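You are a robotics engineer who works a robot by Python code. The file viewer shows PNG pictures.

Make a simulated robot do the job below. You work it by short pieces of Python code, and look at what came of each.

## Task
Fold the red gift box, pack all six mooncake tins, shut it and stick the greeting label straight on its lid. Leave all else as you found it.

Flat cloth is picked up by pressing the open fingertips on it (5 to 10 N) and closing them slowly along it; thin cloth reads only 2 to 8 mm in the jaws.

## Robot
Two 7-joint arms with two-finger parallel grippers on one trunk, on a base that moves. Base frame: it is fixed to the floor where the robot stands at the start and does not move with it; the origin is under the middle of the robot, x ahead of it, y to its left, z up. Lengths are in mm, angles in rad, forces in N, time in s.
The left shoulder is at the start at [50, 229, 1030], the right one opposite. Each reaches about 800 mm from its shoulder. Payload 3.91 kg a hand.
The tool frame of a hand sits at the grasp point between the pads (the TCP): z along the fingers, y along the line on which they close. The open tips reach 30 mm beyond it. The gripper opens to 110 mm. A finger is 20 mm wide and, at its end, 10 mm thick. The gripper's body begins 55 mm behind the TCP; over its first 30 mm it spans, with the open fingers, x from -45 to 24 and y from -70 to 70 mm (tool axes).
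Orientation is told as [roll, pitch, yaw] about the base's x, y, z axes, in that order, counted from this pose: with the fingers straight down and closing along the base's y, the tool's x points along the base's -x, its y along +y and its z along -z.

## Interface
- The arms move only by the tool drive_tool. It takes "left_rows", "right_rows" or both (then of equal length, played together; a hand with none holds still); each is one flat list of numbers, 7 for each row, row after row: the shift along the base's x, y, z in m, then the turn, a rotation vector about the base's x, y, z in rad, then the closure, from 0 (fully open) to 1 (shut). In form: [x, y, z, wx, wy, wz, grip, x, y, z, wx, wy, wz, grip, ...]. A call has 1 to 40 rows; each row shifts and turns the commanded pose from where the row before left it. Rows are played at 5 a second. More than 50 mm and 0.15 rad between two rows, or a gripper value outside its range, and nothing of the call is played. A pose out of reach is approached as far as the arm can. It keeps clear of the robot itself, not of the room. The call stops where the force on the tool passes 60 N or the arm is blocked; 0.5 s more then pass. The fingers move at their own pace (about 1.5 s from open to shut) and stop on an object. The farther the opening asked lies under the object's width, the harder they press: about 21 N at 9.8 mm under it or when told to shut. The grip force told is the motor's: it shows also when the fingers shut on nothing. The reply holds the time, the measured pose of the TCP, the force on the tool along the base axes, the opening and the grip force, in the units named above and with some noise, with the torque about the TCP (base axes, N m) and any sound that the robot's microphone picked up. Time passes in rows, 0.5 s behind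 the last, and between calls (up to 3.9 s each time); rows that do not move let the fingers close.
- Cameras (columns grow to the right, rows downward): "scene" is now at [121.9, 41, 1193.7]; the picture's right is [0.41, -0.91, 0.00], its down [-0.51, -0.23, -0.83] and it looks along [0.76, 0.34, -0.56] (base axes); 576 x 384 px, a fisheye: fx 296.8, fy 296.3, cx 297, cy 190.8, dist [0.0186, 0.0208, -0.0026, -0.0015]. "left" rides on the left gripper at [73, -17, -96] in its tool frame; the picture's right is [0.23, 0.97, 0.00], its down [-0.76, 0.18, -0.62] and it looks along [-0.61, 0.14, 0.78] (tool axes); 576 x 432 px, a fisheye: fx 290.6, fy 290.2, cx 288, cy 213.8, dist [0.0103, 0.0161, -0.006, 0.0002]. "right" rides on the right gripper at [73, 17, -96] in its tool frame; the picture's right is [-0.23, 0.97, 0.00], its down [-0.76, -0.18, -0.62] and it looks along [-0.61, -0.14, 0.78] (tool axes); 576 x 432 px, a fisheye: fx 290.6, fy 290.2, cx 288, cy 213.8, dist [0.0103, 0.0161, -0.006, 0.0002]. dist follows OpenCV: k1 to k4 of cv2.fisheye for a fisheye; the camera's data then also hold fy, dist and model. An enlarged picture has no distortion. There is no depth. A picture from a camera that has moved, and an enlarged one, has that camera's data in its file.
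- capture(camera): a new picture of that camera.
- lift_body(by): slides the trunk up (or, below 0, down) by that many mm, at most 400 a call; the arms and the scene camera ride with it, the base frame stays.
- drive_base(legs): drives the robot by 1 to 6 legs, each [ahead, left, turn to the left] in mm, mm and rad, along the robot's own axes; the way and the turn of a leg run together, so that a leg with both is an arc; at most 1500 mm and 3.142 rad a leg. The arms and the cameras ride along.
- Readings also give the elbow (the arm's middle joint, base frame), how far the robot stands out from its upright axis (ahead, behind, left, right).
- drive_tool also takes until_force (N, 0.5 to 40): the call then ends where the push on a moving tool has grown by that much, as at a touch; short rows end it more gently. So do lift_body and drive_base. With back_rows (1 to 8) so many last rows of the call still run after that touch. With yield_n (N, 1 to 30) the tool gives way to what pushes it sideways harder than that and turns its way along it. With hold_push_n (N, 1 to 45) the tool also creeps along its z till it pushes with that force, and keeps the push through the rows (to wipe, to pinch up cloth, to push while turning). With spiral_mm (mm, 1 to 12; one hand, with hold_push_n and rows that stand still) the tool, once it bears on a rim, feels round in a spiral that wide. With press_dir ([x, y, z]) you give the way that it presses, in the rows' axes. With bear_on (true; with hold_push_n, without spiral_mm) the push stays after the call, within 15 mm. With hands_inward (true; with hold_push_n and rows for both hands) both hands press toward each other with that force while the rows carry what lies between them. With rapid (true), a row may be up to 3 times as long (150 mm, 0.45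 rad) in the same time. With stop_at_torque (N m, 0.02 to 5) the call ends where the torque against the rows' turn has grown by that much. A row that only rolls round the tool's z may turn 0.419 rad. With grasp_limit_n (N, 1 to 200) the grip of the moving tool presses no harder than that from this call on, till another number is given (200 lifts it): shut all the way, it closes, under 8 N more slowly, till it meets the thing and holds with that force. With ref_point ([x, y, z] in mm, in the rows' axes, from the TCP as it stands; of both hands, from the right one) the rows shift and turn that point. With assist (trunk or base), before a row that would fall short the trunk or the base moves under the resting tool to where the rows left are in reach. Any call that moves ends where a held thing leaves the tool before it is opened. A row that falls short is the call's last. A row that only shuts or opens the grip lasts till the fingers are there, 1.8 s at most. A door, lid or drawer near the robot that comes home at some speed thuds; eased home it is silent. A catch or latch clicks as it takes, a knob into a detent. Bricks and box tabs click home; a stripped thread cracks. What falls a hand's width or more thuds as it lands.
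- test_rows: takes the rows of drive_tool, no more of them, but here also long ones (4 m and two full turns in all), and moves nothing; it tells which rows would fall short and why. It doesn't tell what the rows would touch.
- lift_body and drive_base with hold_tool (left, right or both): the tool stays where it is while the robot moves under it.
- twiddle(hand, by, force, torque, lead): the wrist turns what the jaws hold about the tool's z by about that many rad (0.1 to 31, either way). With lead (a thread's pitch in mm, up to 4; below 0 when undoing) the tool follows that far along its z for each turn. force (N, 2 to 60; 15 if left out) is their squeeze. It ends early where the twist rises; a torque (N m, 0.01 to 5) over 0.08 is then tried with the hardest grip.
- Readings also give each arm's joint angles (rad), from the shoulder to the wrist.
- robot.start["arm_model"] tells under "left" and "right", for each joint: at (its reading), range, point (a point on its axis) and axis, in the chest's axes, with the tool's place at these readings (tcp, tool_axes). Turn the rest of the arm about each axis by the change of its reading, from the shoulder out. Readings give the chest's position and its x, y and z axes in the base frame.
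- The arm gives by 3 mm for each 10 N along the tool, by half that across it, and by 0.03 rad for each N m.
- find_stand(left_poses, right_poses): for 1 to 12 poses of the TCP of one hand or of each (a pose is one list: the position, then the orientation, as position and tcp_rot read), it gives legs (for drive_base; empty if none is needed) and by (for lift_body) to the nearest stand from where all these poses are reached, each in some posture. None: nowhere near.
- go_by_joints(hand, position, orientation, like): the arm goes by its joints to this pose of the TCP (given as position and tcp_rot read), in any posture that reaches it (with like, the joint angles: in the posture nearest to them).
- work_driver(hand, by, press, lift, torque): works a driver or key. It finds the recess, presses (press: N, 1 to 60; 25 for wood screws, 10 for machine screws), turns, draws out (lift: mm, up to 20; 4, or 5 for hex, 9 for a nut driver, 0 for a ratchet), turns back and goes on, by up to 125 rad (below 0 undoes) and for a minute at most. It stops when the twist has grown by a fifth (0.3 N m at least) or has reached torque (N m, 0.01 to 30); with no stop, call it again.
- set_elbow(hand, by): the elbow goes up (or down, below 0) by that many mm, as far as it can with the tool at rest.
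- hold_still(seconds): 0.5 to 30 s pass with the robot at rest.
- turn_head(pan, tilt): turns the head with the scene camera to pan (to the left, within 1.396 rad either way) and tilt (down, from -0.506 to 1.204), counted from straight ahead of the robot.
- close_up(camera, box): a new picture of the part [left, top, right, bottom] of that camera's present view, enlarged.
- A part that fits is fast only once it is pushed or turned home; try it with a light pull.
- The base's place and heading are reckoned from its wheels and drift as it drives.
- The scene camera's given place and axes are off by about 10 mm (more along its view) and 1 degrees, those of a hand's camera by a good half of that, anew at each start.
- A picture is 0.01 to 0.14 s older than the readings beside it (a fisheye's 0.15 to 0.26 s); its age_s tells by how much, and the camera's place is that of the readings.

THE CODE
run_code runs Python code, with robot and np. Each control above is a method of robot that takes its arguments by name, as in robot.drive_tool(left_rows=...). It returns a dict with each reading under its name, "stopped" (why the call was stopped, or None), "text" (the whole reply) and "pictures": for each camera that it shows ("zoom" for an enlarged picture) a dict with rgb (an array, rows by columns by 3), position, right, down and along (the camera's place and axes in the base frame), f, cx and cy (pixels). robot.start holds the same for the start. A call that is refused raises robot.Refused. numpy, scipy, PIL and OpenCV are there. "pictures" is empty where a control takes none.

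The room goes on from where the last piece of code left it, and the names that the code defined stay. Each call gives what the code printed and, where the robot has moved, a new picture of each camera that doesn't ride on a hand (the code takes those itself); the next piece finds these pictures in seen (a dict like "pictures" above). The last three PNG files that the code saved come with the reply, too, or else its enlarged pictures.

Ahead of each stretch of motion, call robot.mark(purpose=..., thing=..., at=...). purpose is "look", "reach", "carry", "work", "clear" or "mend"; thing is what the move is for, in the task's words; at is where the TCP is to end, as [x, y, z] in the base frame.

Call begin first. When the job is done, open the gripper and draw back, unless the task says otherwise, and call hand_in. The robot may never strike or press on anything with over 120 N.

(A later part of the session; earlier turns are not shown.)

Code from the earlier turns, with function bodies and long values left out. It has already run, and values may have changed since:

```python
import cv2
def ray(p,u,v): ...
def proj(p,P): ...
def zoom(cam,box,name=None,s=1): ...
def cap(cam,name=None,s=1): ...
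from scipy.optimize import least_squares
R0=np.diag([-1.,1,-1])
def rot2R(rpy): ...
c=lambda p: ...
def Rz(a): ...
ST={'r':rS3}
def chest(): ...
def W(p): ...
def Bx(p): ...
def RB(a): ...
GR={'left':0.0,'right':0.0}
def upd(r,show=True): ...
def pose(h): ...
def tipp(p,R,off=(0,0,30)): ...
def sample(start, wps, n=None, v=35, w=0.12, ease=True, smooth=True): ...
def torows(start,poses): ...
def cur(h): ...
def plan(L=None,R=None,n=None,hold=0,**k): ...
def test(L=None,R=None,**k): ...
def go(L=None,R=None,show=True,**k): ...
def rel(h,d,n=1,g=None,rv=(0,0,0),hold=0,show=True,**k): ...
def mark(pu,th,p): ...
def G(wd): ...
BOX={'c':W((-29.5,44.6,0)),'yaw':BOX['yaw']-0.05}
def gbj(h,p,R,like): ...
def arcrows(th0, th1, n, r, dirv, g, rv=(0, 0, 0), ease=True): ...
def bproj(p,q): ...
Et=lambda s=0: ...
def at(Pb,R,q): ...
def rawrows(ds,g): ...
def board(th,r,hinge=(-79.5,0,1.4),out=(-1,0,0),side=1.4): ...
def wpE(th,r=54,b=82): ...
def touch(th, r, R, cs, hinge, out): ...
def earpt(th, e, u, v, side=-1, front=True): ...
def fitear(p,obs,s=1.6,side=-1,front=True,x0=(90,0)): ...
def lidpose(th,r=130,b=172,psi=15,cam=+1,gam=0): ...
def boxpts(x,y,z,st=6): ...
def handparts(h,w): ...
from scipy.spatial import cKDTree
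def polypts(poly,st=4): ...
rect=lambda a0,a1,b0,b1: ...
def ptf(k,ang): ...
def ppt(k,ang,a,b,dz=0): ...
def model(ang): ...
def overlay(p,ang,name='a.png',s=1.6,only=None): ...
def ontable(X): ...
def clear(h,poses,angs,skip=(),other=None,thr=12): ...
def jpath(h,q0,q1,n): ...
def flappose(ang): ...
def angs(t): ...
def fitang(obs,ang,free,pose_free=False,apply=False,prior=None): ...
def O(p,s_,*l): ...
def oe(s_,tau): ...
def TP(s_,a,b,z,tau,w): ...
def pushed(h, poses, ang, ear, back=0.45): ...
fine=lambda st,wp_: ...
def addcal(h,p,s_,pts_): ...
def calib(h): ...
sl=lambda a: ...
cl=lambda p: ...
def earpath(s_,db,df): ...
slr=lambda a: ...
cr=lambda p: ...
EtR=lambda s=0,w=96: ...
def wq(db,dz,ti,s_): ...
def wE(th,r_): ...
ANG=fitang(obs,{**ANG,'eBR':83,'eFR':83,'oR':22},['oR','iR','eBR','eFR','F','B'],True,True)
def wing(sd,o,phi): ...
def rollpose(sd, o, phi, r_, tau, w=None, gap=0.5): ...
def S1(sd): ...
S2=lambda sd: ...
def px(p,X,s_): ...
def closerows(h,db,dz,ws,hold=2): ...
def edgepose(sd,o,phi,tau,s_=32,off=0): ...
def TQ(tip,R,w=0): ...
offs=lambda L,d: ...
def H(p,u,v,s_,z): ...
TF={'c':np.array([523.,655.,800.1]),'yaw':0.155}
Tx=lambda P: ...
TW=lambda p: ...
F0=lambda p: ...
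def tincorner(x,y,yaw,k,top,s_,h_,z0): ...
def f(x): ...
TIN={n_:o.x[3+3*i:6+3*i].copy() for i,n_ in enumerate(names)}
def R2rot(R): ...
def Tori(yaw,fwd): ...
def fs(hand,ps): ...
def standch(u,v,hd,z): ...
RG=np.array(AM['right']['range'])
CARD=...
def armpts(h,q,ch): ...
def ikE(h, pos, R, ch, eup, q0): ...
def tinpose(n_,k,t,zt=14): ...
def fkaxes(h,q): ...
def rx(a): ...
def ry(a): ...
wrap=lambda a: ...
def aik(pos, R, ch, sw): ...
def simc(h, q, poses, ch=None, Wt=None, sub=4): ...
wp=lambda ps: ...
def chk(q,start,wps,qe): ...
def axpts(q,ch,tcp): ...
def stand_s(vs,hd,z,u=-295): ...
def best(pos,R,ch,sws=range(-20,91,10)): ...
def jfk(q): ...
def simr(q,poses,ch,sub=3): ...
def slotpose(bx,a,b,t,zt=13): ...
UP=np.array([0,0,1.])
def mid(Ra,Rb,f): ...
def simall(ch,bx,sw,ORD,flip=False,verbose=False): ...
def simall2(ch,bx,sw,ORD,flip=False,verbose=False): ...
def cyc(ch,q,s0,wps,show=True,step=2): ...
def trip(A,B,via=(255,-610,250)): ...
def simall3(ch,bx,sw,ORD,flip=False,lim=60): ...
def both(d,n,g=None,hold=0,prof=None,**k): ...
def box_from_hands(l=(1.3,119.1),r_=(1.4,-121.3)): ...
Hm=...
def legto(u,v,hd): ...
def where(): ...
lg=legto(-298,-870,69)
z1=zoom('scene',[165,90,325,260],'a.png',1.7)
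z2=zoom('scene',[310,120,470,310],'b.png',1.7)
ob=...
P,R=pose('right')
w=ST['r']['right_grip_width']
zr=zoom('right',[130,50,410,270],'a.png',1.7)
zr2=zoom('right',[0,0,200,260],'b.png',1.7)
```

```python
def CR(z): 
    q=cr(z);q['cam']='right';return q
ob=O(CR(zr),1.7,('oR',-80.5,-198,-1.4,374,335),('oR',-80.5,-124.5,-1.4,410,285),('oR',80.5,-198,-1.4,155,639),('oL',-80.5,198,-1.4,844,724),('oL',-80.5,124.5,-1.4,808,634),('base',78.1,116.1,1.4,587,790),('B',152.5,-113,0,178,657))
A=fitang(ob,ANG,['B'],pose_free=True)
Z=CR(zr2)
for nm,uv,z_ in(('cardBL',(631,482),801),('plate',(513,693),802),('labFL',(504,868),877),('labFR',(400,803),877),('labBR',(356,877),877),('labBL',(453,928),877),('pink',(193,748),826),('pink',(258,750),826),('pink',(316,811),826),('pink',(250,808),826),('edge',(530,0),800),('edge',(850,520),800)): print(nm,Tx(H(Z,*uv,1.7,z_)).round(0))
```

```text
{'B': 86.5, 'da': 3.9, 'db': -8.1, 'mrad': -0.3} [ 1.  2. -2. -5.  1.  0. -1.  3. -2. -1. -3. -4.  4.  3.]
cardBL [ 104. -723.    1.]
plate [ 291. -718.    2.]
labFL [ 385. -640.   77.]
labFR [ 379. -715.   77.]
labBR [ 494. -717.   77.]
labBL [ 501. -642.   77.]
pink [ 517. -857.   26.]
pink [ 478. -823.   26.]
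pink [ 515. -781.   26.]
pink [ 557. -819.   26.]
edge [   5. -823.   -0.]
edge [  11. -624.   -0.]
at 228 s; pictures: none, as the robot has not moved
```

```python
BOX['c']=W((4,-9,0))
CARD[:,1]-=4;CT=cKDTree(CARD)
for n_ in TIN: TIN[n_][:2]+=[-3,-4]
def BXT(): return (*Tx(BOX['c'])[:2],np.degrees(BOX['yaw']-TF['yaw']))
def wpose(h='right'): r=ST['r'];return np.array(r[h+'_position']),rot2R(r[h+'_tcp_rot'])
def swiv(q):
    M=ry(-q[0])@rx(-q[1])@Rz(-q[2]);E=M@[20,0,-310];Wr=E+M@ry(-q[3])@[-20,0,-300];n=Wr/np.linalg.norm(Wr)
    up=UP-n*n[2];up/=np.linalg.norm(up);return np.degrees(np.arctan2(E@np.cross(n,up),E@up))
def runall(ORD,dsw=0,start=None):
    ch=chest();q=np.array(ST['r']['right_joint angles']);s0=wpose();bx=BXT();prevB=None
    if dsw: q=min(aik(*s0,ch,swiv(q)+dsw),key=lambda x:np.abs(x-q).sum())
    for n_,k,t,a,b in ORD:
        A=tinpose(n_,k,t)[:2];B=slotpose(bx,a,b,t)
        if prevB is None: back=trip(A,(B[0],mid(s0[1],B[1],0.6)))[:4][::-1]+[(*A,0)]
        else: back=trip(A,prevB)[:-1][::-1]+[(*A,0)];s0=prevB
        ps=sample((*s0,0),back,v=45,w=0.14);n1=len(ps);ps+=sample((*A,0),trip(A,B),v=45,w=0.14)
        Q,Er=simr(q,[p[:2] for p in ps],ch,sub=3);q=Q[-1];prevB=B
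        C_=np.array([CT.query(axpts(Q[i],ch,ps[i][0])[1])[0].min() for i in range(len(ps))]);mg=np.minimum(Q-RG[:,0],RG[:,1]-Q)
        print('%-6s c%3.0f/%3.0f/%3.0f e%2.0f m%.2f(j%d) dq%.2f sw%3.0f'%(n_,C_[:n1-6].min(),C_[n1-6:n1+6].min(),C_[n1+6:].min(),Er.max(),mg.min(),mg.min(0).argmin()+1,np.abs(np.diff(Q,axis=0)).max(),swiv(Q[n1-1])),Q[n1-1].round(2),Q[-1].round(2))
print(BXT(),swiv(np.array(ST['r']['right_joint angles'])))
ORD=[('black',0,25,30,0),('brown',0,20,30,68),('pink',0,22,30,-68),('orange',-1,12,-34,68),('beige',-1,0,-34,0),('green',-1,0,-34,-68)]
for d in (0,-10,-18): print(d);runall(ORD,d)
```

```text
(np.float64(162.8018757959976), np.float64(-441.76880171668415), np.float64(8.598035192929576)) 102.0426873074608
0
black  c123/ 83/115 e 2 m0.26(j6) dq0.22 sw 24 [ 0.78  1.45 -1.97  0.72 -0.9   0.44 -2.45] [ 1.07  0.49 -1.46  1.07 -2.36  1.3  -1.37]
brown  c115/ 88/121 e 2 m0.29(j6) dq0.30 sw 41 [ 0.83  1.44 -1.76  0.83 -1.12  0.54 -2.67] [ 1.15  0.14 -1.42  0.42 -2.2   1.16 -1.69]
pink   c126/ 59/ 85 e 1 m0.26(j6) dq0.30 sw 70 [ 0.9   1.09 -1.4   0.55 -1.78  1.01 -1.68] [ 1.02  0.73 -1.48  1.38 -2.32  1.31 -1.3 ]
orange c 87/ 80/132 e 1 m0.28(j6) dq0.27 sw 56 [ 0.87  1.46 -1.59  1.19 -1.6   0.93 -1.3 ] [ 1.14  0.22 -1.43  0.69 -2.1   1.26 -1.56]
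beige  c131/ 91/112 e 1 m0.29(j6) dq0.28 sw 37 [ 0.9   1.63 -1.88  1.12 -0.96  0.75 -1.24] [ 1.08  0.51 -1.39  1.03 -1.91  1.3  -1.59]
green  c112/ 87/ 81 e 2 m0.33(j6) dq0.19 sw 28 [ 1.06  1.69 -2.19  1.06 -0.72  0.72 -1.54] [ 1.    0.74 -1.38  1.36 -1.94  1.29 -1.48]
-10
black  c123/ 86/118 e 3 m0.24(j3) dq0.36 sw 18 [ 1.01  1.43 -2.3   0.72 -0.75  0.42 -2.51] [ 1.2   0.48 -1.74  1.07 -2.18  1.21 -1.29]
brown  c117/ 92/121 e 2 m0.29(j7) dq0.30 sw 35 [ 1.1   1.42 -2.12  0.83 -0.98  0.5  -2.71] [ 1.2   0.14 -1.69  0.42 -1.95  1.11 -1.66]
pink   c126/ 70/ 98 e 1 m0.39(j6) dq0.30 sw 54 [ 1.06  1.09 -1.8   0.55 -1.52  0.93 -1.67] [ 1.24  0.71 -1.82  1.38 -2.16  1.18 -1.19]
orange c103/ 84/136 e 1 m0.40(j6) dq0.27 sw 52 [ 1.23  1.45 -2.01  1.19 -1.54  0.88 -1.3 ] [ 1.23  0.22 -1.73  0.69 -1.84  1.17 -1.52]
beige  c138/ 87/128 e 2 m0.25(j3) dq0.28 sw 42 [ 1.4   1.65 -2.31  1.12 -1.05  0.79 -1.2 ] [ 1.25  0.51 -1.74  1.03 -1.66  1.15 -1.55]
green  c131/ 73/ 95 e 2 m0.04(j3) dq0.22 sw 46 [ 1.68  1.81 -2.53  1.06 -1.09  0.84 -1.39] [ 1.24  0.74 -1.76  1.36 -1.74  1.12 -1.43]
-18
black  c123/ 88/118 e 5 m0.02(j3) dq0.49 sw 13 [ 1.13  1.41 -2.49  0.72 -0.62  0.4  -2.56] [ 1.28  0.47 -1.89  1.07 -2.08  1.15 -1.25]
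brown  c117/ 94/121 e 3 m0.22(j3) dq0.30 sw 31 [ 1.24  1.4  -2.33  0.83 -0.89  0.48 -2.75] [ 1.23  0.14 -1.84  0.42 -1.8   1.08 -1.64]
pink   c126/ 74/112 e 1 m0.45(j6) dq0.30 sw 46 [ 1.14  1.07 -2.01  0.55 -1.38  0.89 -1.68] [ 1.35  0.68 -2.01  1.38 -2.07  1.1  -1.14]
orange c118/ 86/136 e 1 m0.31(j3) dq0.27 sw 49 [ 1.43  1.44 -2.26  1.19 -1.49  0.85 -1.3 ] [ 1.29  0.2  -1.9   0.69 -1.69  1.12 -1.51]
beige  c138/ 84/137 e 3 m0.06(j3) dq0.28 sw 46 [ 1.65  1.68 -2.5   1.12 -1.12  0.82 -1.18] [ 1.31  0.5  -1.87  1.03 -1.56  1.09 -1.55]
green  c141/ 61/104 e 2 m0.02(j3) dq0.22 sw 58 [ 1.9   1.9  -2.55  1.06 -1.31  0.95 -1.34] [ 1.33  0.73 -1.91  1.36 -1.66  1.05 -1.42]
at 228 s; pictures: none, as the robot has not moved
```

```python
def toB(p,R,g): return (Bx(p),Rz(-BOX['yaw'])@R,g)
def preview(wps,v=42,w=0.135,q=None,s0=None):
    ch=chest();q=np.array(ST['r']['right_joint angles']) if q is None else q
    ps=sample((*(s0 or wpose()),GR['right']),wps,v=v,w=w);Q,Er=simr(q,[p[:2] for p in ps],ch)
    C_=np.array([CT.query(axpts(Q[i],ch,ps[i][0])[1])[0].min() for i in range(len(ps))]);mg=np.minimum(Q-RG[:,0],RG[:,1]-Q)
    hp=np.vstack(list(handparts('right',80).values()))
    Hc=min(CT.query((hp@p[1].T+p[0]-TF['c'])@Rz(TF['yaw']))[0].min() for p in ps)
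    print('rows',len(ps),'arm-card %.0f@%d hand-card %.0f err %.0f margin %.2f(j%d) dq %.2f sw %.0f'%(C_.min(),C_.argmin(),Hc,Er.max(),mg.min(),mg.min(0).argmin()+1,np.abs(np.diff(np.vstack([q,Q]),axis=0)).max(),swiv(Q[-1])),Q[-1].round(2),'elbow',axpts(Q[-1],ch,ps[-1][0])[0].round(0))
    return ps,Q
def gw(wps,**k):
    r=go(R=[toB(*x) for x in wps],show=False,**k)
    p,R=wpose();q=np.array(r['right_joint angles'])
    print('t',r['time_s'],r['stopped'],'tipT',Tx(p+R[:,2]*30).round(1),'tipB',Bx(p+R[:,2]*30).round(1),'off',(p-wps[-1][0]).round(1),'F',np.round(r['right_wrist_force'],1),'w',r['right_grip_width'],'q',q.round(2),'sw %.0f'%swiv(q),'elb',Tx(r['right_elbow']).round(0),'chest z',r['chest position'][2])
    std=('time_s','left_','right_','trunk travel','robot x','stands out','chest ','head pan','right joints','stops so')
    for l in r['text'].split('\n'):
        if not l.startswith(std): print('  >',l)
    return r
def wmark(pu,th,p): robot.mark(purpose=pu,thing=th,at=[float(x) for x in np.round(p)])
A=tinpose('black',0,25,15)[:2];R1=wpose()[1];g80=G(80)
wps=[(TW((160,-580,270)),mid(R1,A[1],.3),G(50)),(TW((262,-622,268)),mid(R1,A[1],.55),g80),(TW((375,-680,240)),mid(R1,A[1],.8),g80),(TW((465,-860,180)),A[1],g80),(A[0]+UP*75-Rz(TF['yaw'])@[15,-5,0],A[1],g80)]
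ps,Q=preview(wps)
clear('right',[toB(*x) for x in ps],ANG,thr=25)
print(robot.test_rows(**plan(R=[toB(*x) for x in wps],v=42,w=0.135)[0])['text'])
```

```text
rows 20 arm-card 125@19 hand-card 31 err 1 margin 0.25(j6) dq 0.15 sw 44 [ 0.95  1.73 -1.79  1.08 -1.47  0.62 -2.13] elbow [  204. -1055.   464.]
   ('f+', 'fR') rows 6 - 6 min (6, 21.3)
every row is in reach
at 228 s; pictures: scene
```

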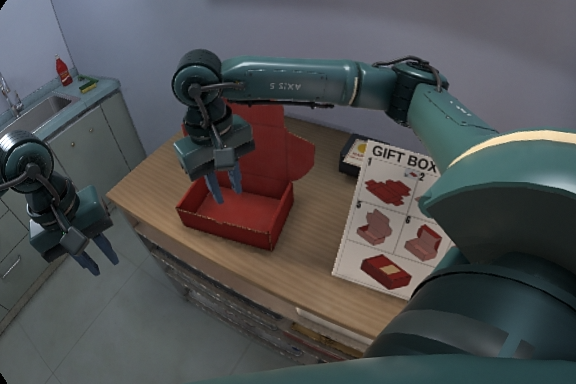

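```python
wps=[(TW((160,-585,275)),mid(R1,A[1],.3),G(50)),(TW((270,-622,275)),mid(R1,A[1],.55),g80),(TW((410,-690,240)),mid(R1,A[1],.8),g80),(TW((488,-860,175)),A[1],g80),(A[0]+UP*75-Rz(TF['yaw'])@[15,-5,0],A[1],g80)]
ps,Q=preview(wps)
wmark('reach','black sesame mooncake tin',A[0])
r=gw(wps,v=42,w=0.135,hold=1)
r_=cap('right','c.png',1.7)
```

```text
rows 21 arm-card 126@20 hand-card 48 err 1 margin 0.24(j6) dq 0.13 sw 44 [ 0.91  1.73 -1.76  1.08 -1.46  0.61 -2.13] elbow [  205. -1054.   465.]
t 233.9 None tipT [  526.5 -1024.1    91.2] tipB [ 272.6 -630.2   91.2] off [-2.6  1.4  1.2] F [-0.2  0.2 -0.4] w 80.6 q [ 0.86  1.74 -1.72  1.11 -1.46  0.61 -2.11] sw 43 elb [  202. -1056.   469.] chest z 1247.9
at 234 s; pictures: scene, c.png
```

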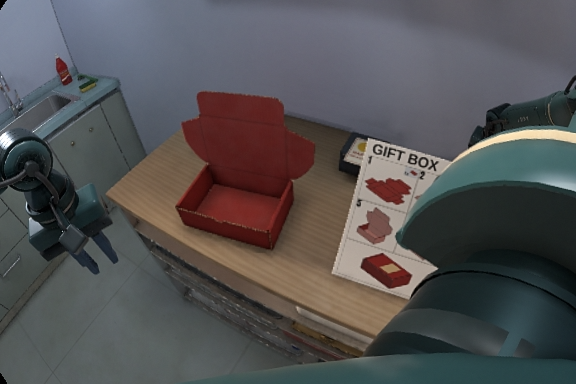

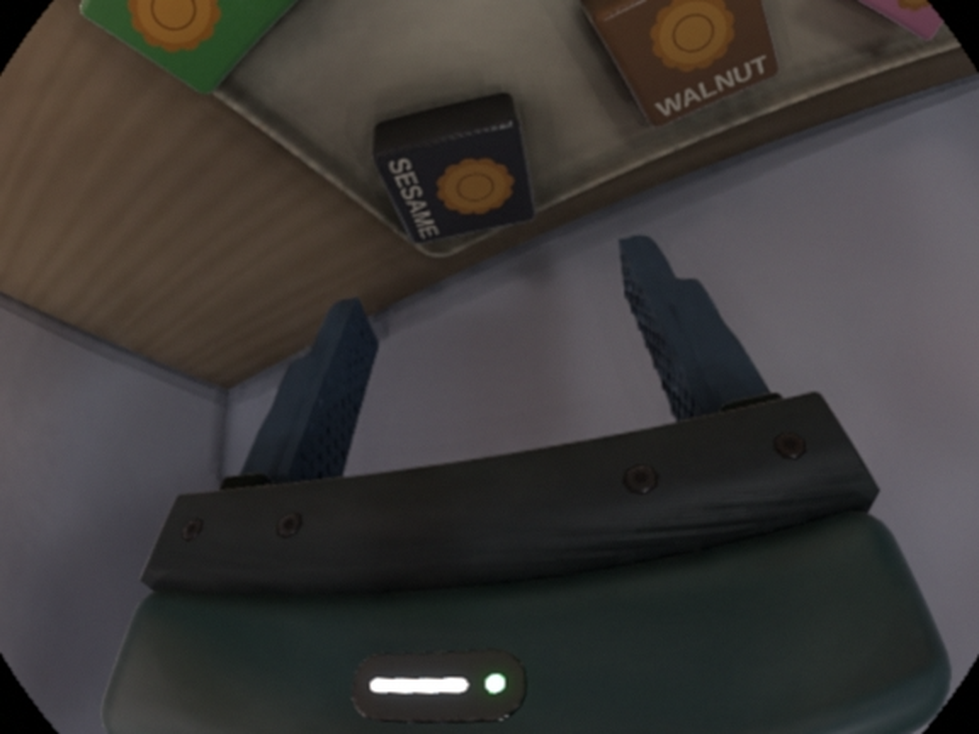

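```python
za=zoom('right',[200,30,340,170],'a.png',1.6)
zb=zoom('right',[330,0,570,110],'b.png',1.6)
zg=zoom('right',[30,0,210,110],'c.png',1.6)
```

```text
at 234 s; pictures: a.png, b.png, c.png
```

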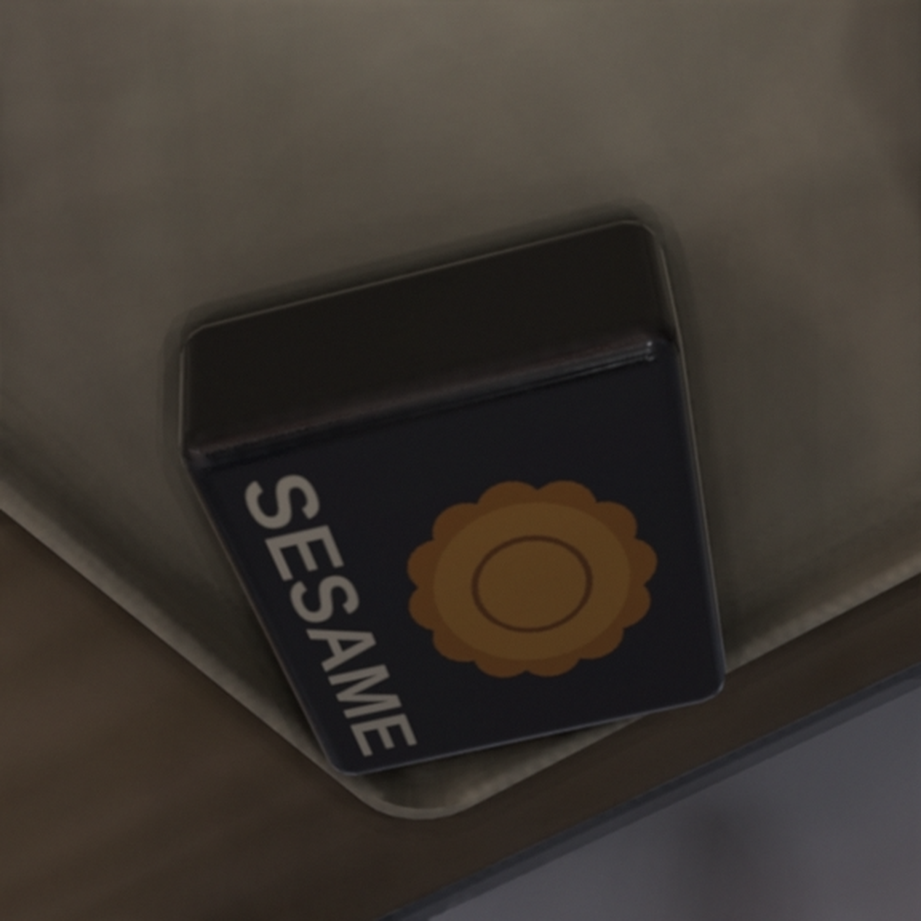

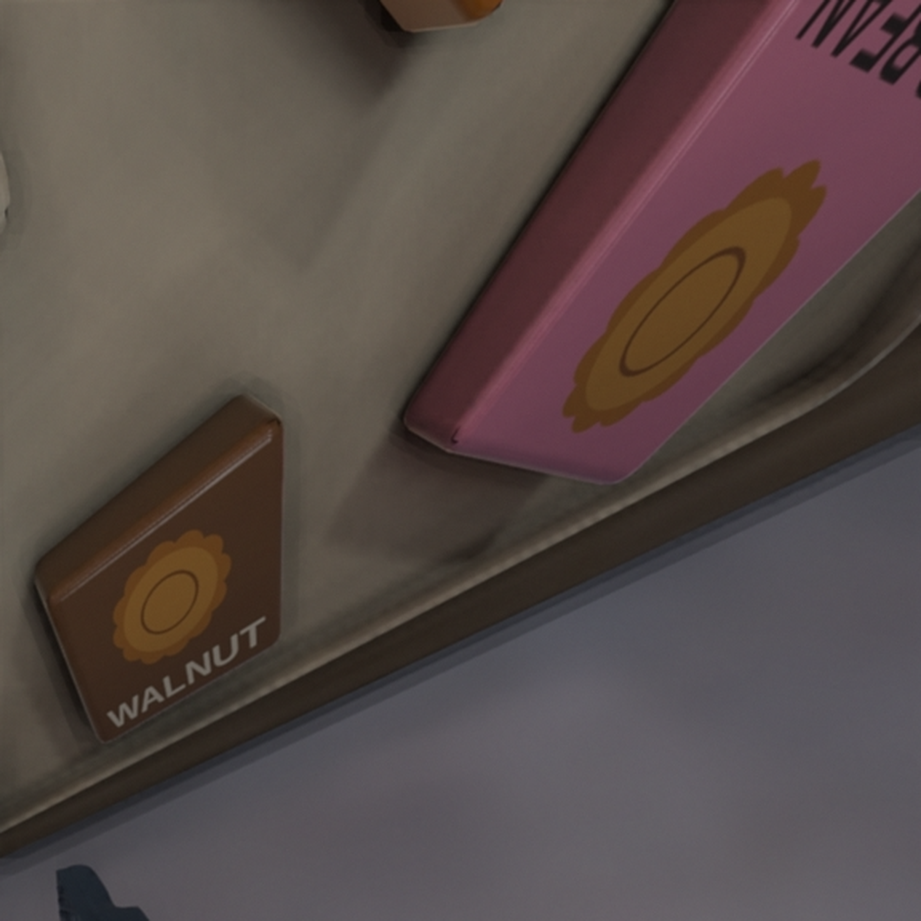

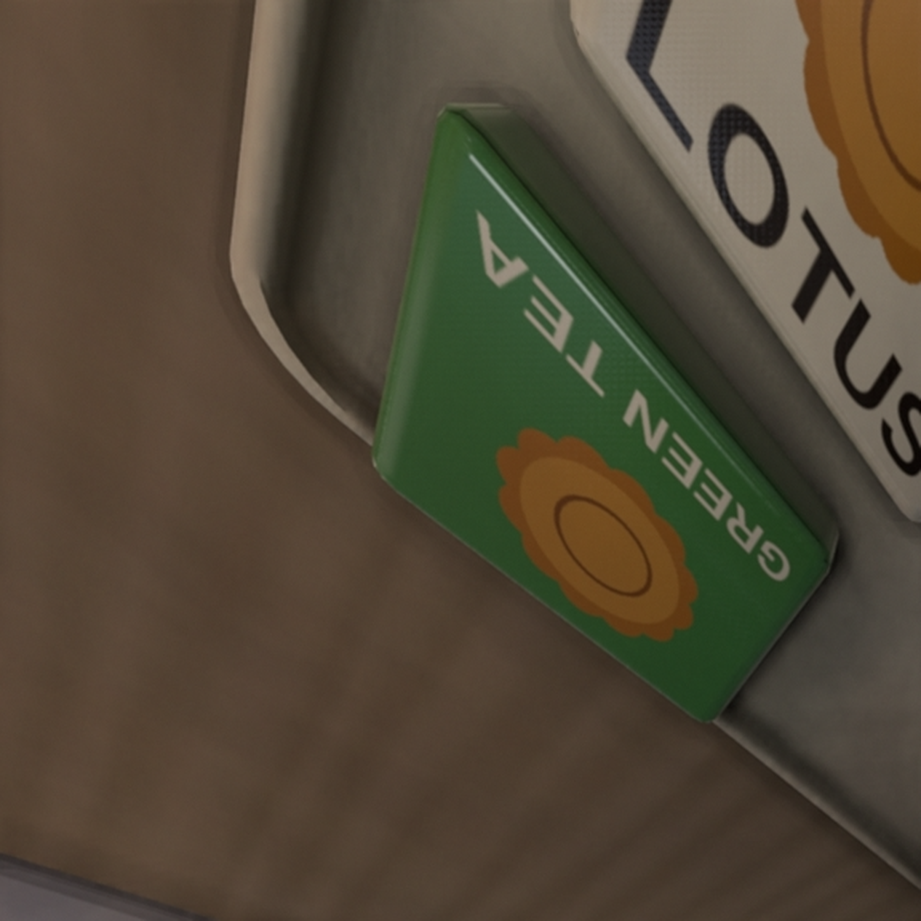

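```python
TS=[56.4,22,4]
def fittin(n_,obs,free=False,apply=True):
    # obs: (picture,scale,corner k,top,u,v); k: 0 far-left, 1 near-left, 2 near-right, 3 far-right of the tin's own yaw
    def f(x):
        ts=x[3:6] if free else TS
        e=[(proj(p,TW(tincorner(*x[:3],k,t,*ts)))+0.5)*s_-0.5-[u,v] for p,s_,k,t,u,v in obs]
        return np.r_[np.ravel(e),(x[5]-TS[2])*2] if free else np.ravel(e)
    x0=[*TIN[n_][:2],np.radians((np.degrees(TIN[n_][2])+45)%90-45)]+(list(TS) if free else [])
    o=least_squares(f,x0);print(n_,o.x[:2].round(1),np.degrees(o.x[2]).round(1),o.x[3:].round(1),'res',o.fun.round(0))
    if apply: TIN[n_]=o.x[:3].copy()
def ob_(p,s_,*l): return [(CR(p),s_,*x) for x in l]
obK=ob_(za,1.6,(2,1,184,459),(3,1,337,780),(0,1,727,694),(1,1,678,338),(2,0,184,334),(1,0,655,215))
obW=ob_(zb,1.6,(2,1,50,600),(3,1,101,746),(0,1,281,640),(1,1,284,418),(2,0,33,572),(1,0,243,390))
obG=ob_(zg,1.6,(1,1,450,103),(2,1,370,468),(3,1,710,729),(0,1,832,566),(1,0,505,100))
for n_,o_ in(('black',obK),('brown',obW),('green',obG)): fittin(n_,o_,True,False);fittin(n_,o_)
fittin('pink',ob_(zb,1.6,(3,1,455,452),(3,0,402,422),(0,1,622,488)))
for nm,p_,uv in(('rimR',za,(0,495)),('rimR',za,(300,745)),('rimB',za,(600,738)),('rimB',za,(920,568)),('wall',za,(385,920)),('wall',za,(920,660)),('rimF',zg,(240,250)),('rimR',zg,(350,420)),('rimR',zg,(900,860))): print(nm,Tx(H(CR(p_),*uv,1.6,811 if nm!='wall' else 800)).round(0))
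```

```text
black [  538.6 -1038.9] -21.9 [57.5 21.6  4. ] res [-1. -2.  4. -1. -1.  2.  1.  0. -1. -1. -2.  1. -0.]
black [  538.  -1038.6] -21.9 [] res [ 4. -1.  6. -6. -4. -1. -3.  3.  4. -3. -6.  1.]
brown [ 527.  -929.8] 2.8 [57.5 20.1  4. ] res [-2.  3.  3. -1. -1.  0. -2.  0. -0. -3.  3.  0.  0.]
brown [ 525.8 -930. ] 2.9 [] res [-1.  3.  4. -1. -1.  0. -2.  2.  0. -6. -0. -1.]
green [  409.6 -1052.1] 1.4 [57.4 19.1  4. ] res [ 1.  1. -1.  3. -4. -2.  2. -1. -0. -1.  0.]
green [  409.6 -1050.8] 1.5 [] res [-2.  0. -2.  5. -4. -2.  1. -1.  5. -2.]
pink [ 524. -826.] -40.1 [] res [-1.  1.  1. -1. -0. -0.]
rimR [  500. -1085.    11.]
rimR [  558. -1087.    11.]
rimB [  587. -1049.    11.]
rimB [ 586. -994.   11.]
wall [  616. -1115.    -0.]
wall [  617. -1003.    -0.]
rimF [  364. -1071.    11.]
rimR [  376. -1084.    11.]
rimR [  508. -1082.    11.]
at 234 s; pictures: none, as the robot has not moved
```

```python
TS=[57.4,21.5,4]
fittin('black',obK);fittin('brown',obW);fittin('green',obG)
TIN['beige'][:2]+=[-4,-8];TIN['orange'][:2]+=[-3,-6]
def grab(n_,k,t,zt=15,op=69):
    A=tinpose(n_,k,t,zt)[:2]
    wps=[(A[0]+UP*28,A[1],G(op)),(A[0],A[1],G(op))]
    ps,Q=preview(wps,v=18)
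    if min(CT.query(axpts(Q[i],chest(),ps[i][0])[1])[0].min() for i in range(len(ps)))<72: print('elbow too low');return
    r=gw(wps,v=18,until_force=7)
    return r
def shut():
    r=rel('right',(0,0,0),g=1.0,show=False);print('w',r['right_grip_width'],'F',r['right_wrist_force'],'gF',r['right_gripper_force'],r['stopped']);return r
r=grab('black',0,25)
r_=cap('right','c.png',1.5)
```

```text
black [  538.6 -1038.9] -21.9 [] res [-0. -2.  4. -2. -1.  2.  1.  0. -0. -0. -2.  2.]
brown [ 526.5 -930.1] 2.8 [] res [-3.  4.  3.  1.  0.  2. -0.  1. -1. -5.  2. -1.]
green [  409.9 -1051.3] 1.4 [] res [-2. -1. -4.  7. -3.  2.  4.  3.  4. -3.]
rows 6 arm-card 84@5 hand-card 123 err 0 margin 0.65(j7) dq 0.10 sw 25 [ 0.74  1.48 -1.91  0.77 -0.99  0.45 -2.35] elbow [  223. -1006.   409.]
t 237.5 None tipT [  539.7 -1040.2    16.1] tipB [ 283.2 -648.1   16.1] off [ 1.2 -1.   1.1] F [0.4 0.7 0.2] w 69.3 q [ 0.72  1.48 -1.89  0.78 -1.    0.44 -2.35] sw 25 elb [  222. -1006.   409.] chest z 1247.9
at 238 s; pictures: scene, c.png
```

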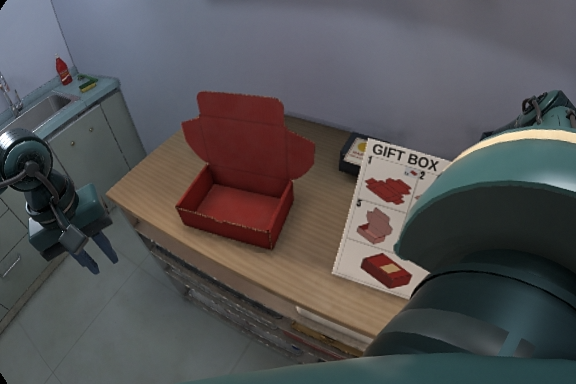

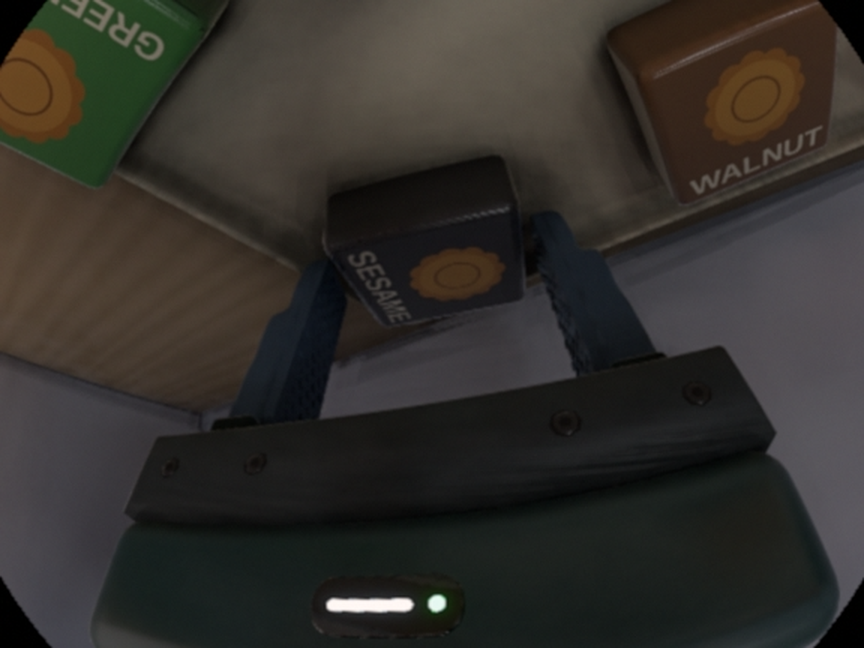

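```python
ob2=obK+ob_(r_,1.5,(2,1,325,243),(3,1,386,328),(0,1,525,298),(1,1,519,205),(2,0,329,194),(1,0,503,154))
def f(x): return np.ravel([((proj(p,TW(tincorner(*x[:3],k,t,*x[3:6])))+0.5)*s_-0.5-[u,v])/(s_*p['f'])*400 for p,s_,k,t,u,v in ob2])
o=least_squares(f,[*TIN['black'],*TS]);print(o.x.round(2),o.fun.round(1))
P,R=wpose();w=ST['r']['right_grip_width']
for y in (w/2,w/2+10,-w/2,-w/2-10): print(y,((proj(CR(r_),P+R@[10,y,30])+0.5)*1.5-0.5).round(0))
```

```text
[ 5.42230e+02 -1.04113e+03 -3.80000e-01  5.98800e+01  2.23800e+01
 -1.12000e+00] [-1.4 -0.7  0.4  0.3  0.3  1.2  1.1 -0.5 -1.3 -0.7  0.1 -0.4  2.2  3.7
 -1.2 -3.2 -0.8 -0.7 -0.1 -0.5  0.2  0.8  0.2 -0.1]
34.65 [528. 215.]
44.65 [556. 210.]
-34.65 [336. 257.]
-44.65 [311. 263.]
at 238 s; pictures: none, as the robot has not moved
```

```python
r=rel('right',(0,0,-4),n=1,until_force=5,show=False);print(r['stopped'],r['right_wrist_force'])
r=shut();P,R=wpose();print(Tx(P+R[:,2]*30).round(1))
r_=cap('right','c.png',1.5)
```

```text
stopped in row 1 (right hand): the force on the tool changed by as much as was asked; the commanded pose now lies on the row's line, as far along as the tool got [0.2, 1.7, 2.2]
w 57.5 F [-1.0, 0.6, -0.4] gF 21.2 None
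[  537.3 -1042.6    14.2]
at 240 s; pictures: scene, c.png
```

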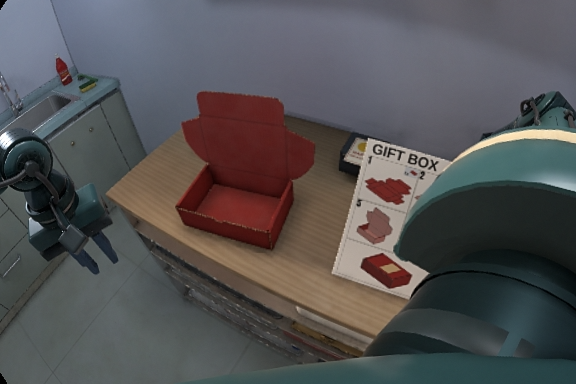

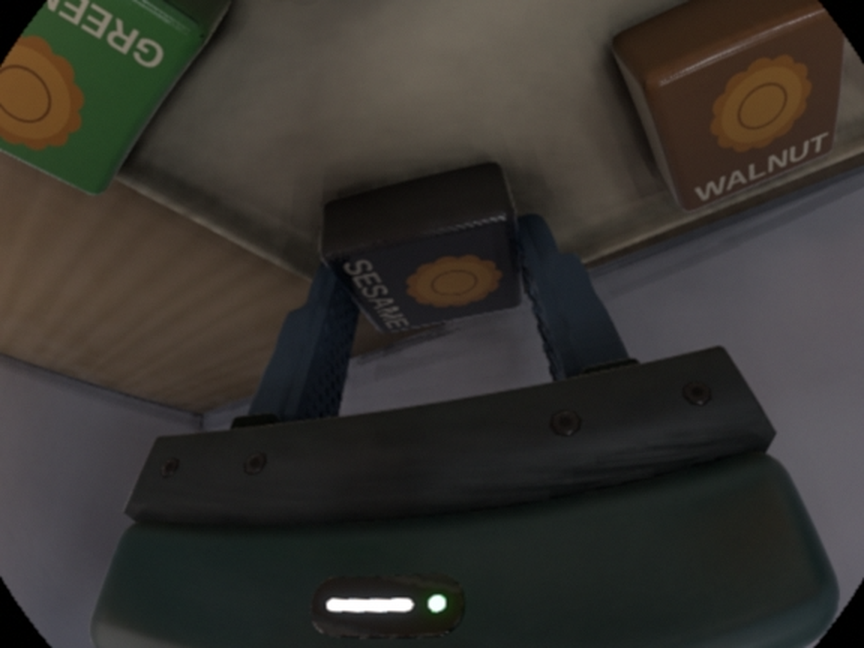

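```python
P,R=wpose();pc=CR(r_)
def tool_hit(u,v,x=10):
    d=R.T@ray(pc,(u+.5)/1.5-.5,(v+.5)/1.5-.5);o_=R.T@(pc['position']-P);return (o_+d*(x-o_[0])/d[0]).round(1)
for uv in((519,218),(545,214),(557,254),(575,253),(628,357),(568,375)): print(uv,tool_hit(*uv))
TS=[58,22,2.5]
ob3=ob_(r_,1.5,(2,1,320,251),(3,1,385,336),(0,1,522,304),(1,1,518,213),(2,0,324,202),(1,0,501,161))
def f(x): return np.ravel([(proj(p,TW(tincorner(*x[:3],k,t,58,x[3],x[4])))+0.5)*s_-0.5-[u,v] for p,s_,k,t,u,v in ob3])
o=least_squares(f,[*TIN['black'],22,3]);print(o.x.round(2),o.fun.round(1))
HELD={'c':R.T@(TW((*o.x[:2],o.x[4]))-P),'R':R.T@Rz(TF['yaw']+o.x[2])};print(HELD['c'].round(1))
def slot(a,b,dz=0):
    R=Rz(BOX['yaw'])@HELD['R'].T;return W((a,b,2.8+dz))-R@HELD['c'],R
def carry(A,B,hov=62):
    a,b=Tx(A[0]),Tx(B[0])
    return [(A[0]+UP*55,A[1],1),(TW((0.6*a[0]+0.4*450,0.5*a[1]+0.5*-740,178)),mid(A[1],B[1],.2),1),(TW((405,-680,248)),mid(A[1],B[1],.5),1),(TW((268,-628,280)),mid(A[1],B[1],.8),1),(TW((b[0]-25,0.45*b[1]+0.55*-570,235)),B[1],1),(B[0]+UP*hov-Rz(BOX['yaw'])@[8,0,0],B[1],1)]
B=slot(38,0);wps=carry((P,R),B,70);ps,Q=preview(wps)
def tinclear(ps):
    M=cKDTree(np.vstack(list(model(ANG).values())));g=boxpts((-29,29),(-29,29),(0,22),6)@HELD['R'].T+HELD['c']
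    d=[M.query((g@p[1].T+p[0]-BOX['c'])@Rz(BOX['yaw']))[0].min() for p in ps];print('tin-box %.0f@%d'%(min(d),np.argmin(d)))
clear('right',[toB(p[0],p[1],G(58)) for p in ps],ANG,thr=25);tinclear(ps)
```

```text
(519, 218) [10.  32.8 24.6]
(545, 214) [10.  41.5 24.1]
(557, 254) [10.  39.1 -1. ]
(575, 253) [10.  44.1 -2.2]
(628, 357) [ 10.   44.2 -44. ]
(568, 375) [ 10.   30.8 -45.4]
[ 5.36740e+02 -1.04071e+03 -3.80000e-01  2.11500e+01  5.85000e+00] [ 1.4  4.3 -3.5 -4.5  1.4  0.4 -0.5 -0.9 -0.3  0.3  1.2 -0.7]
[ 4.6  1.5 37.1]
rows 24 arm-card 98@0 hand-card 39 err 1 margin 0.14(j6) dq 0.17 sw 102 [ 1.11  0.56 -1.34  1.24 -2.37  1.49 -1.4 ] elbow [ 161. -742.  330.]
   clear
tin-box 22@23
at 240 s; pictures: none, as the robot has not moved
```

```python
def setheld(t,dz=10,dx=0):
    # tin square to the jaws, hand pitched by t; tip centre dz above the tin's bottom, tin centre dx ahead of the tip
    R=RB(-t)@R0;HELD['R']=R.T;HELD['c']=np.array([0,0,30.])+R.T@[dx,0,-dz]
setheld(25,9.3,-1);print(HELD['c'])
B=slot(38,0);wps=carry((P,R),B,70)
wmark('carry','black sesame mooncake tin',B[0])
r=gw(wps,v=42,w=0.135,hold=1)
r_=cap('right','c.png',1.7);overlay(CR(r_),ANG,'a.png',1.7,only=['base','F','B','iL','iR','sL','sR'])
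z1=zoom('scene',[165,90,325,260],'b.png',1.6)
```

```text
[ 4.83665762  0.         38.00604416]
t 244.8 None tipT [ 195.3 -436.9   81. ] tipB [32.9 -0.1 81. ] off [ 1.9  0.4 -1.1] F [-0.5 -1.1 -0.2] w 57.5 q [ 1.12  0.56 -1.35  1.23 -2.35  1.48 -1.4 ] sw 101 elb [ 161. -740.  331.] chest z 1248.2
at 245 s; pictures: scene, c.png, a.png, b.png
```

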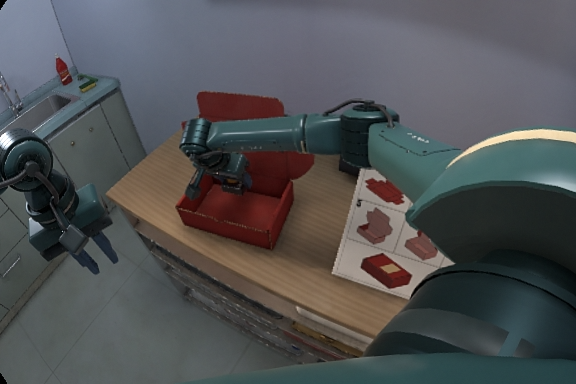

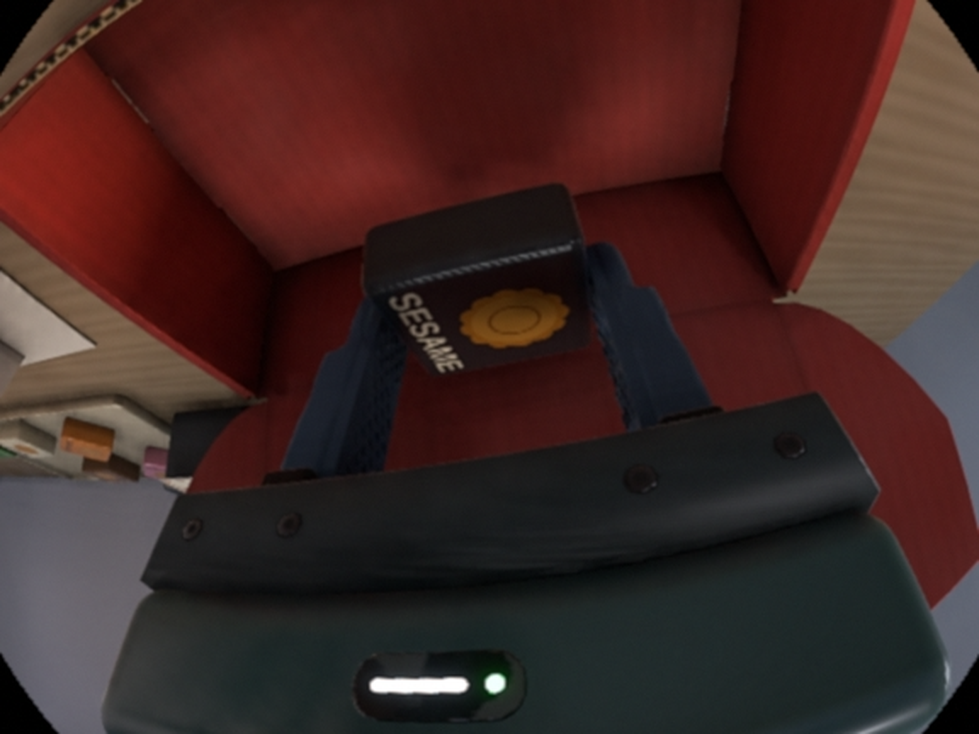

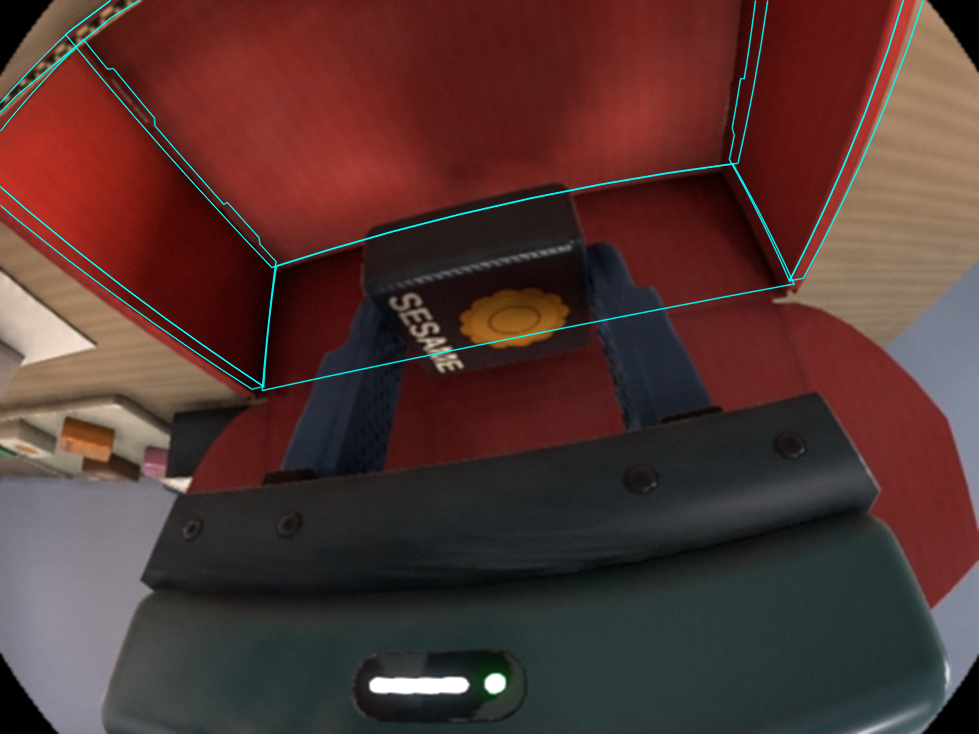

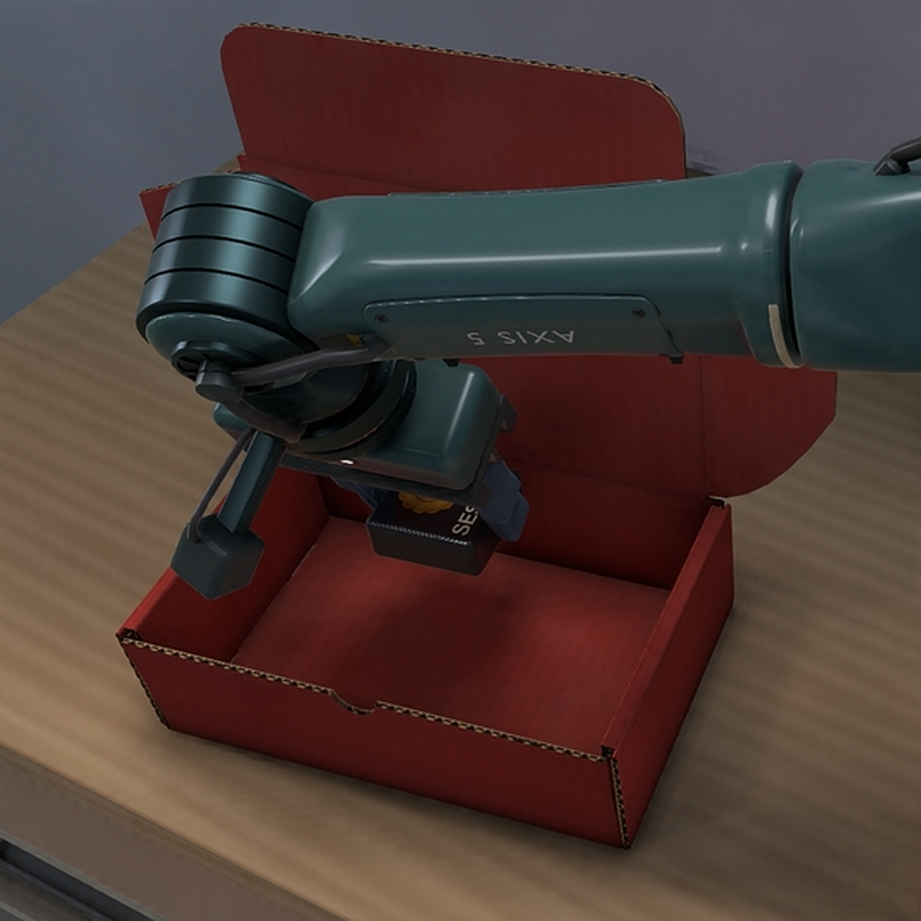

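```python
def fitbox(obs,apply=True,zfree=False):
    # obs: (picture,scale,(a,b,z),u,v)
    def f(x): return np.ravel([((proj(p,W(Rz(x[2]/1000)@np.array(q,float)+[x[0],x[1],x[3] if zfree else 0]))+0.5)*s_-0.5-[u,v]) for p,s_,q,u,v in obs])
    o=least_squares(f,np.zeros(4)+1e-3);print('da,db,mrad,dz',o.x.round(1),'res',o.fun.round(0))
    if apply: BOX['c']=W((o.x[0],o.x[1],0));BOX['yaw']+=o.x[2]/1000
pc=CR(r_)
obs=[(pc,1.7,*x) for x in(((78.1,-116.1,2.8),275,271),((78.1,116.1,2.8),721,171),((76.5,116.1,75.5),786,289),((76.5,-116.1,75.5),253,394),((-58,-116,2.8),112,78),((-26,-116,2.8),148,123))]
fitbox(obs,False,True);fitbox(obs,False)
za=zoom('right',[380,60,500,200],'a.png',1.5);zb=zoom('right',[90,110,210,260],'b.png',1.5)
```

```text
da,db,mrad,dz [ 0.4 -2.5 -5.7  3. ] res [ 2. -2. -0. -0. -3.  1.  6. -1. -9. -6.  3.  5.]
da,db,mrad,dz [ 1.7 -3.7 -2.6  0. ] res [ 3. -4. -4. -3. -8. -3.  7. -5. -5. -6.  6.  5.]
at 245 s; pictures: a.png, b.png
```

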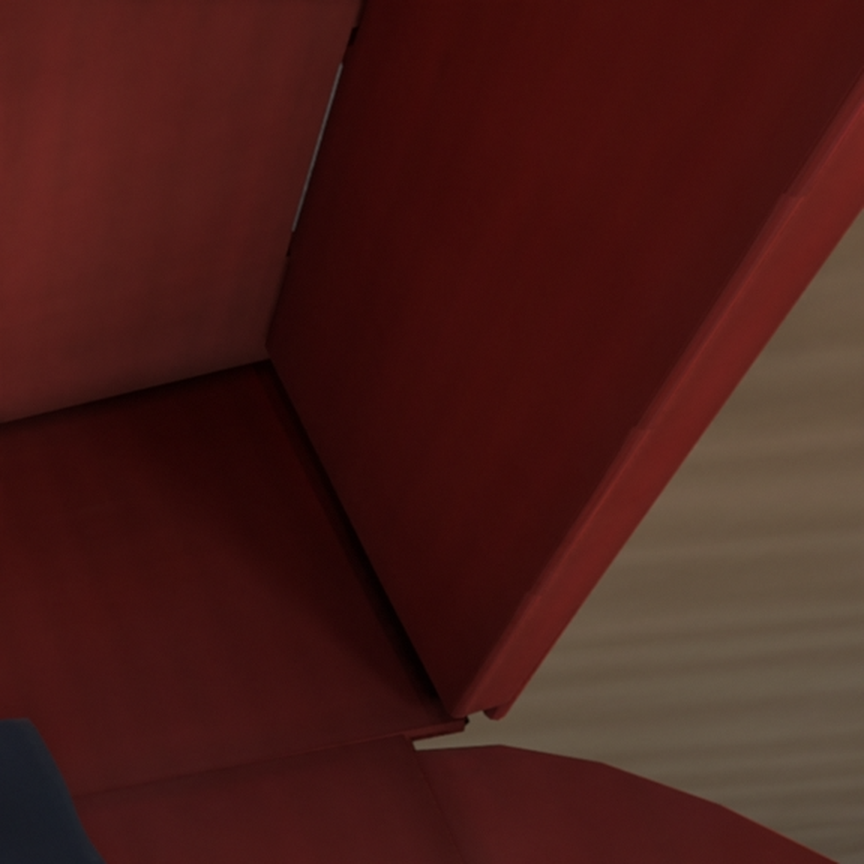

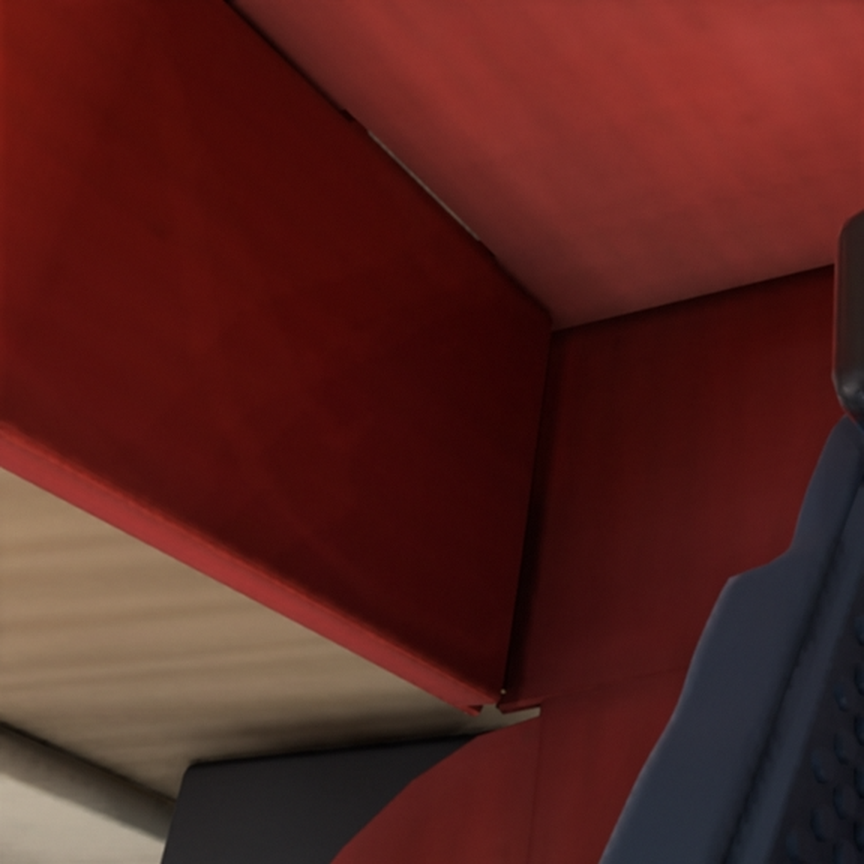

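```python
Za,Zb=CR(za),CR(zb)
obs=[(Za,1.5,(73.5,116.1,3.5),266,342),(Za,1.5,(76.5,116.1,75.3),451,716),(Za,1.5,(26,115.3,2.8),352,28),(Za,1.5,(58,115.3,2.8),287,256),(Zb,1.5,(73.5,-116.1,3.5),553,318),(Zb,1.5,(76.5,-116.1,75.3),499,704),(Zb,1.5,(26,-115.3,2.8),346,110),(Zb,1.5,(58,-115.3,2.8),494,254)]
fitbox(obs,False,True);fitbox(obs,True,True)
def place(a,b,op=63):
    B=slot(a,b,-2.5);B1=slot(a,b,32);B2=slot(a,b,6)
    wps=[(B1[0],B[1],1),(B2[0],B[1],1),(B[0],B[1],1)]
    ps,Q=preview(wps,v=14);clear('right',[toB(p[0],p[1],G(60)) for p in ps],ANG,thr=9)
    return wps
wps=place(38,0)
```

```text
da,db,mrad,dz [ 0.8 -3.8 -0.1  3.4] res [ 4. -3. -8. -4.  6.  7.  3. -3. -9. -1. 11. -5. -4.  6. -4.  3.]
da,db,mrad,dz [ 0.8 -3.8 -0.1  3.4] res [ 4. -3. -8. -4.  6.  7.  3. -3. -9. -1. 11. -5. -4.  6. -4.  3.]
rows 7 arm-card 109@2 hand-card 204 err 0 margin 0.46(j5) dq 0.04 sw 100 [ 1.03  0.49 -1.38  1.05 -2.4   1.31 -1.42] elbow [ 142. -737.  305.]
   ('f+', 'base') rows 5 - 6 min (6, 2.9)
   ('f-', 'base') rows 5 - 6 min (6, 2.8)
   ('f+', 'table') rows 6 - 6 min (6, 5.4)
   ('f-', 'table') rows 6 - 6 min (6, 5.4)
   ('cam', 'F') rows 6 - 6 min (6, 4.8)
at 245 s; pictures: none, as the robot has not moved
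```

```python
BOX['c']=W((0,-1.5,0))
def setdown(a,b,op=63,dz=0):
    B=slot(a,b,-2+dz);B1=slot(a,b,34);B2=slot(a,b,8)
    wps=[(B1[0],B[1],1),(B2[0],B[1],1),(B[0],B[1],1)]
    r=gw(wps,v=14,until_force=4)
    P,R=wpose();cb=Bx(P+R@HELD['c']);print('tin bottom centre',cb.round(1))
    return r,cb
def release(op=63):
    r=rel('right',(0,0,0),g=G(op),show=False);print('w',r['right_grip_width'],'F',r['right_wrist_force'],[l for l in r['text'].split('\n') if 'heard' in l]);return r
r,cb=setdown(33,0)
if cb[2]<8: release(66)
r_=cap('right','c.png',1.5);z1=zoom('scene',[165,130,305,260],'b.png',1.4)
```

```text
t 248.4 stopped in row 7 (right hand): the force on the tool changed by as much as was asked; the commanded pose now lies on the row's line, as far along as the tool got tipT [ 198.1 -439.7   13.2] tipB [34.4  2.1 13.2] off [-0.2  2.1  3.1] F [-0.2  0.5  1. ] w 57.5 q [ 1.03  0.5  -1.39  1.07 -2.4   1.32 -1.4 ] sw 100 elb [ 142. -735.  308.] chest z 1248.2
  > stopped in row 7 (right hand): the force on the tool changed by as much as was asked; the commanded pose now lies on the row's line, as far along as the tool got
tin bottom centre [33.4  2.1  3.9]
w 66.5 F [0.9, 0.1, -0.4] []
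at 249 s; pictures: scene, c.png, b.png
```

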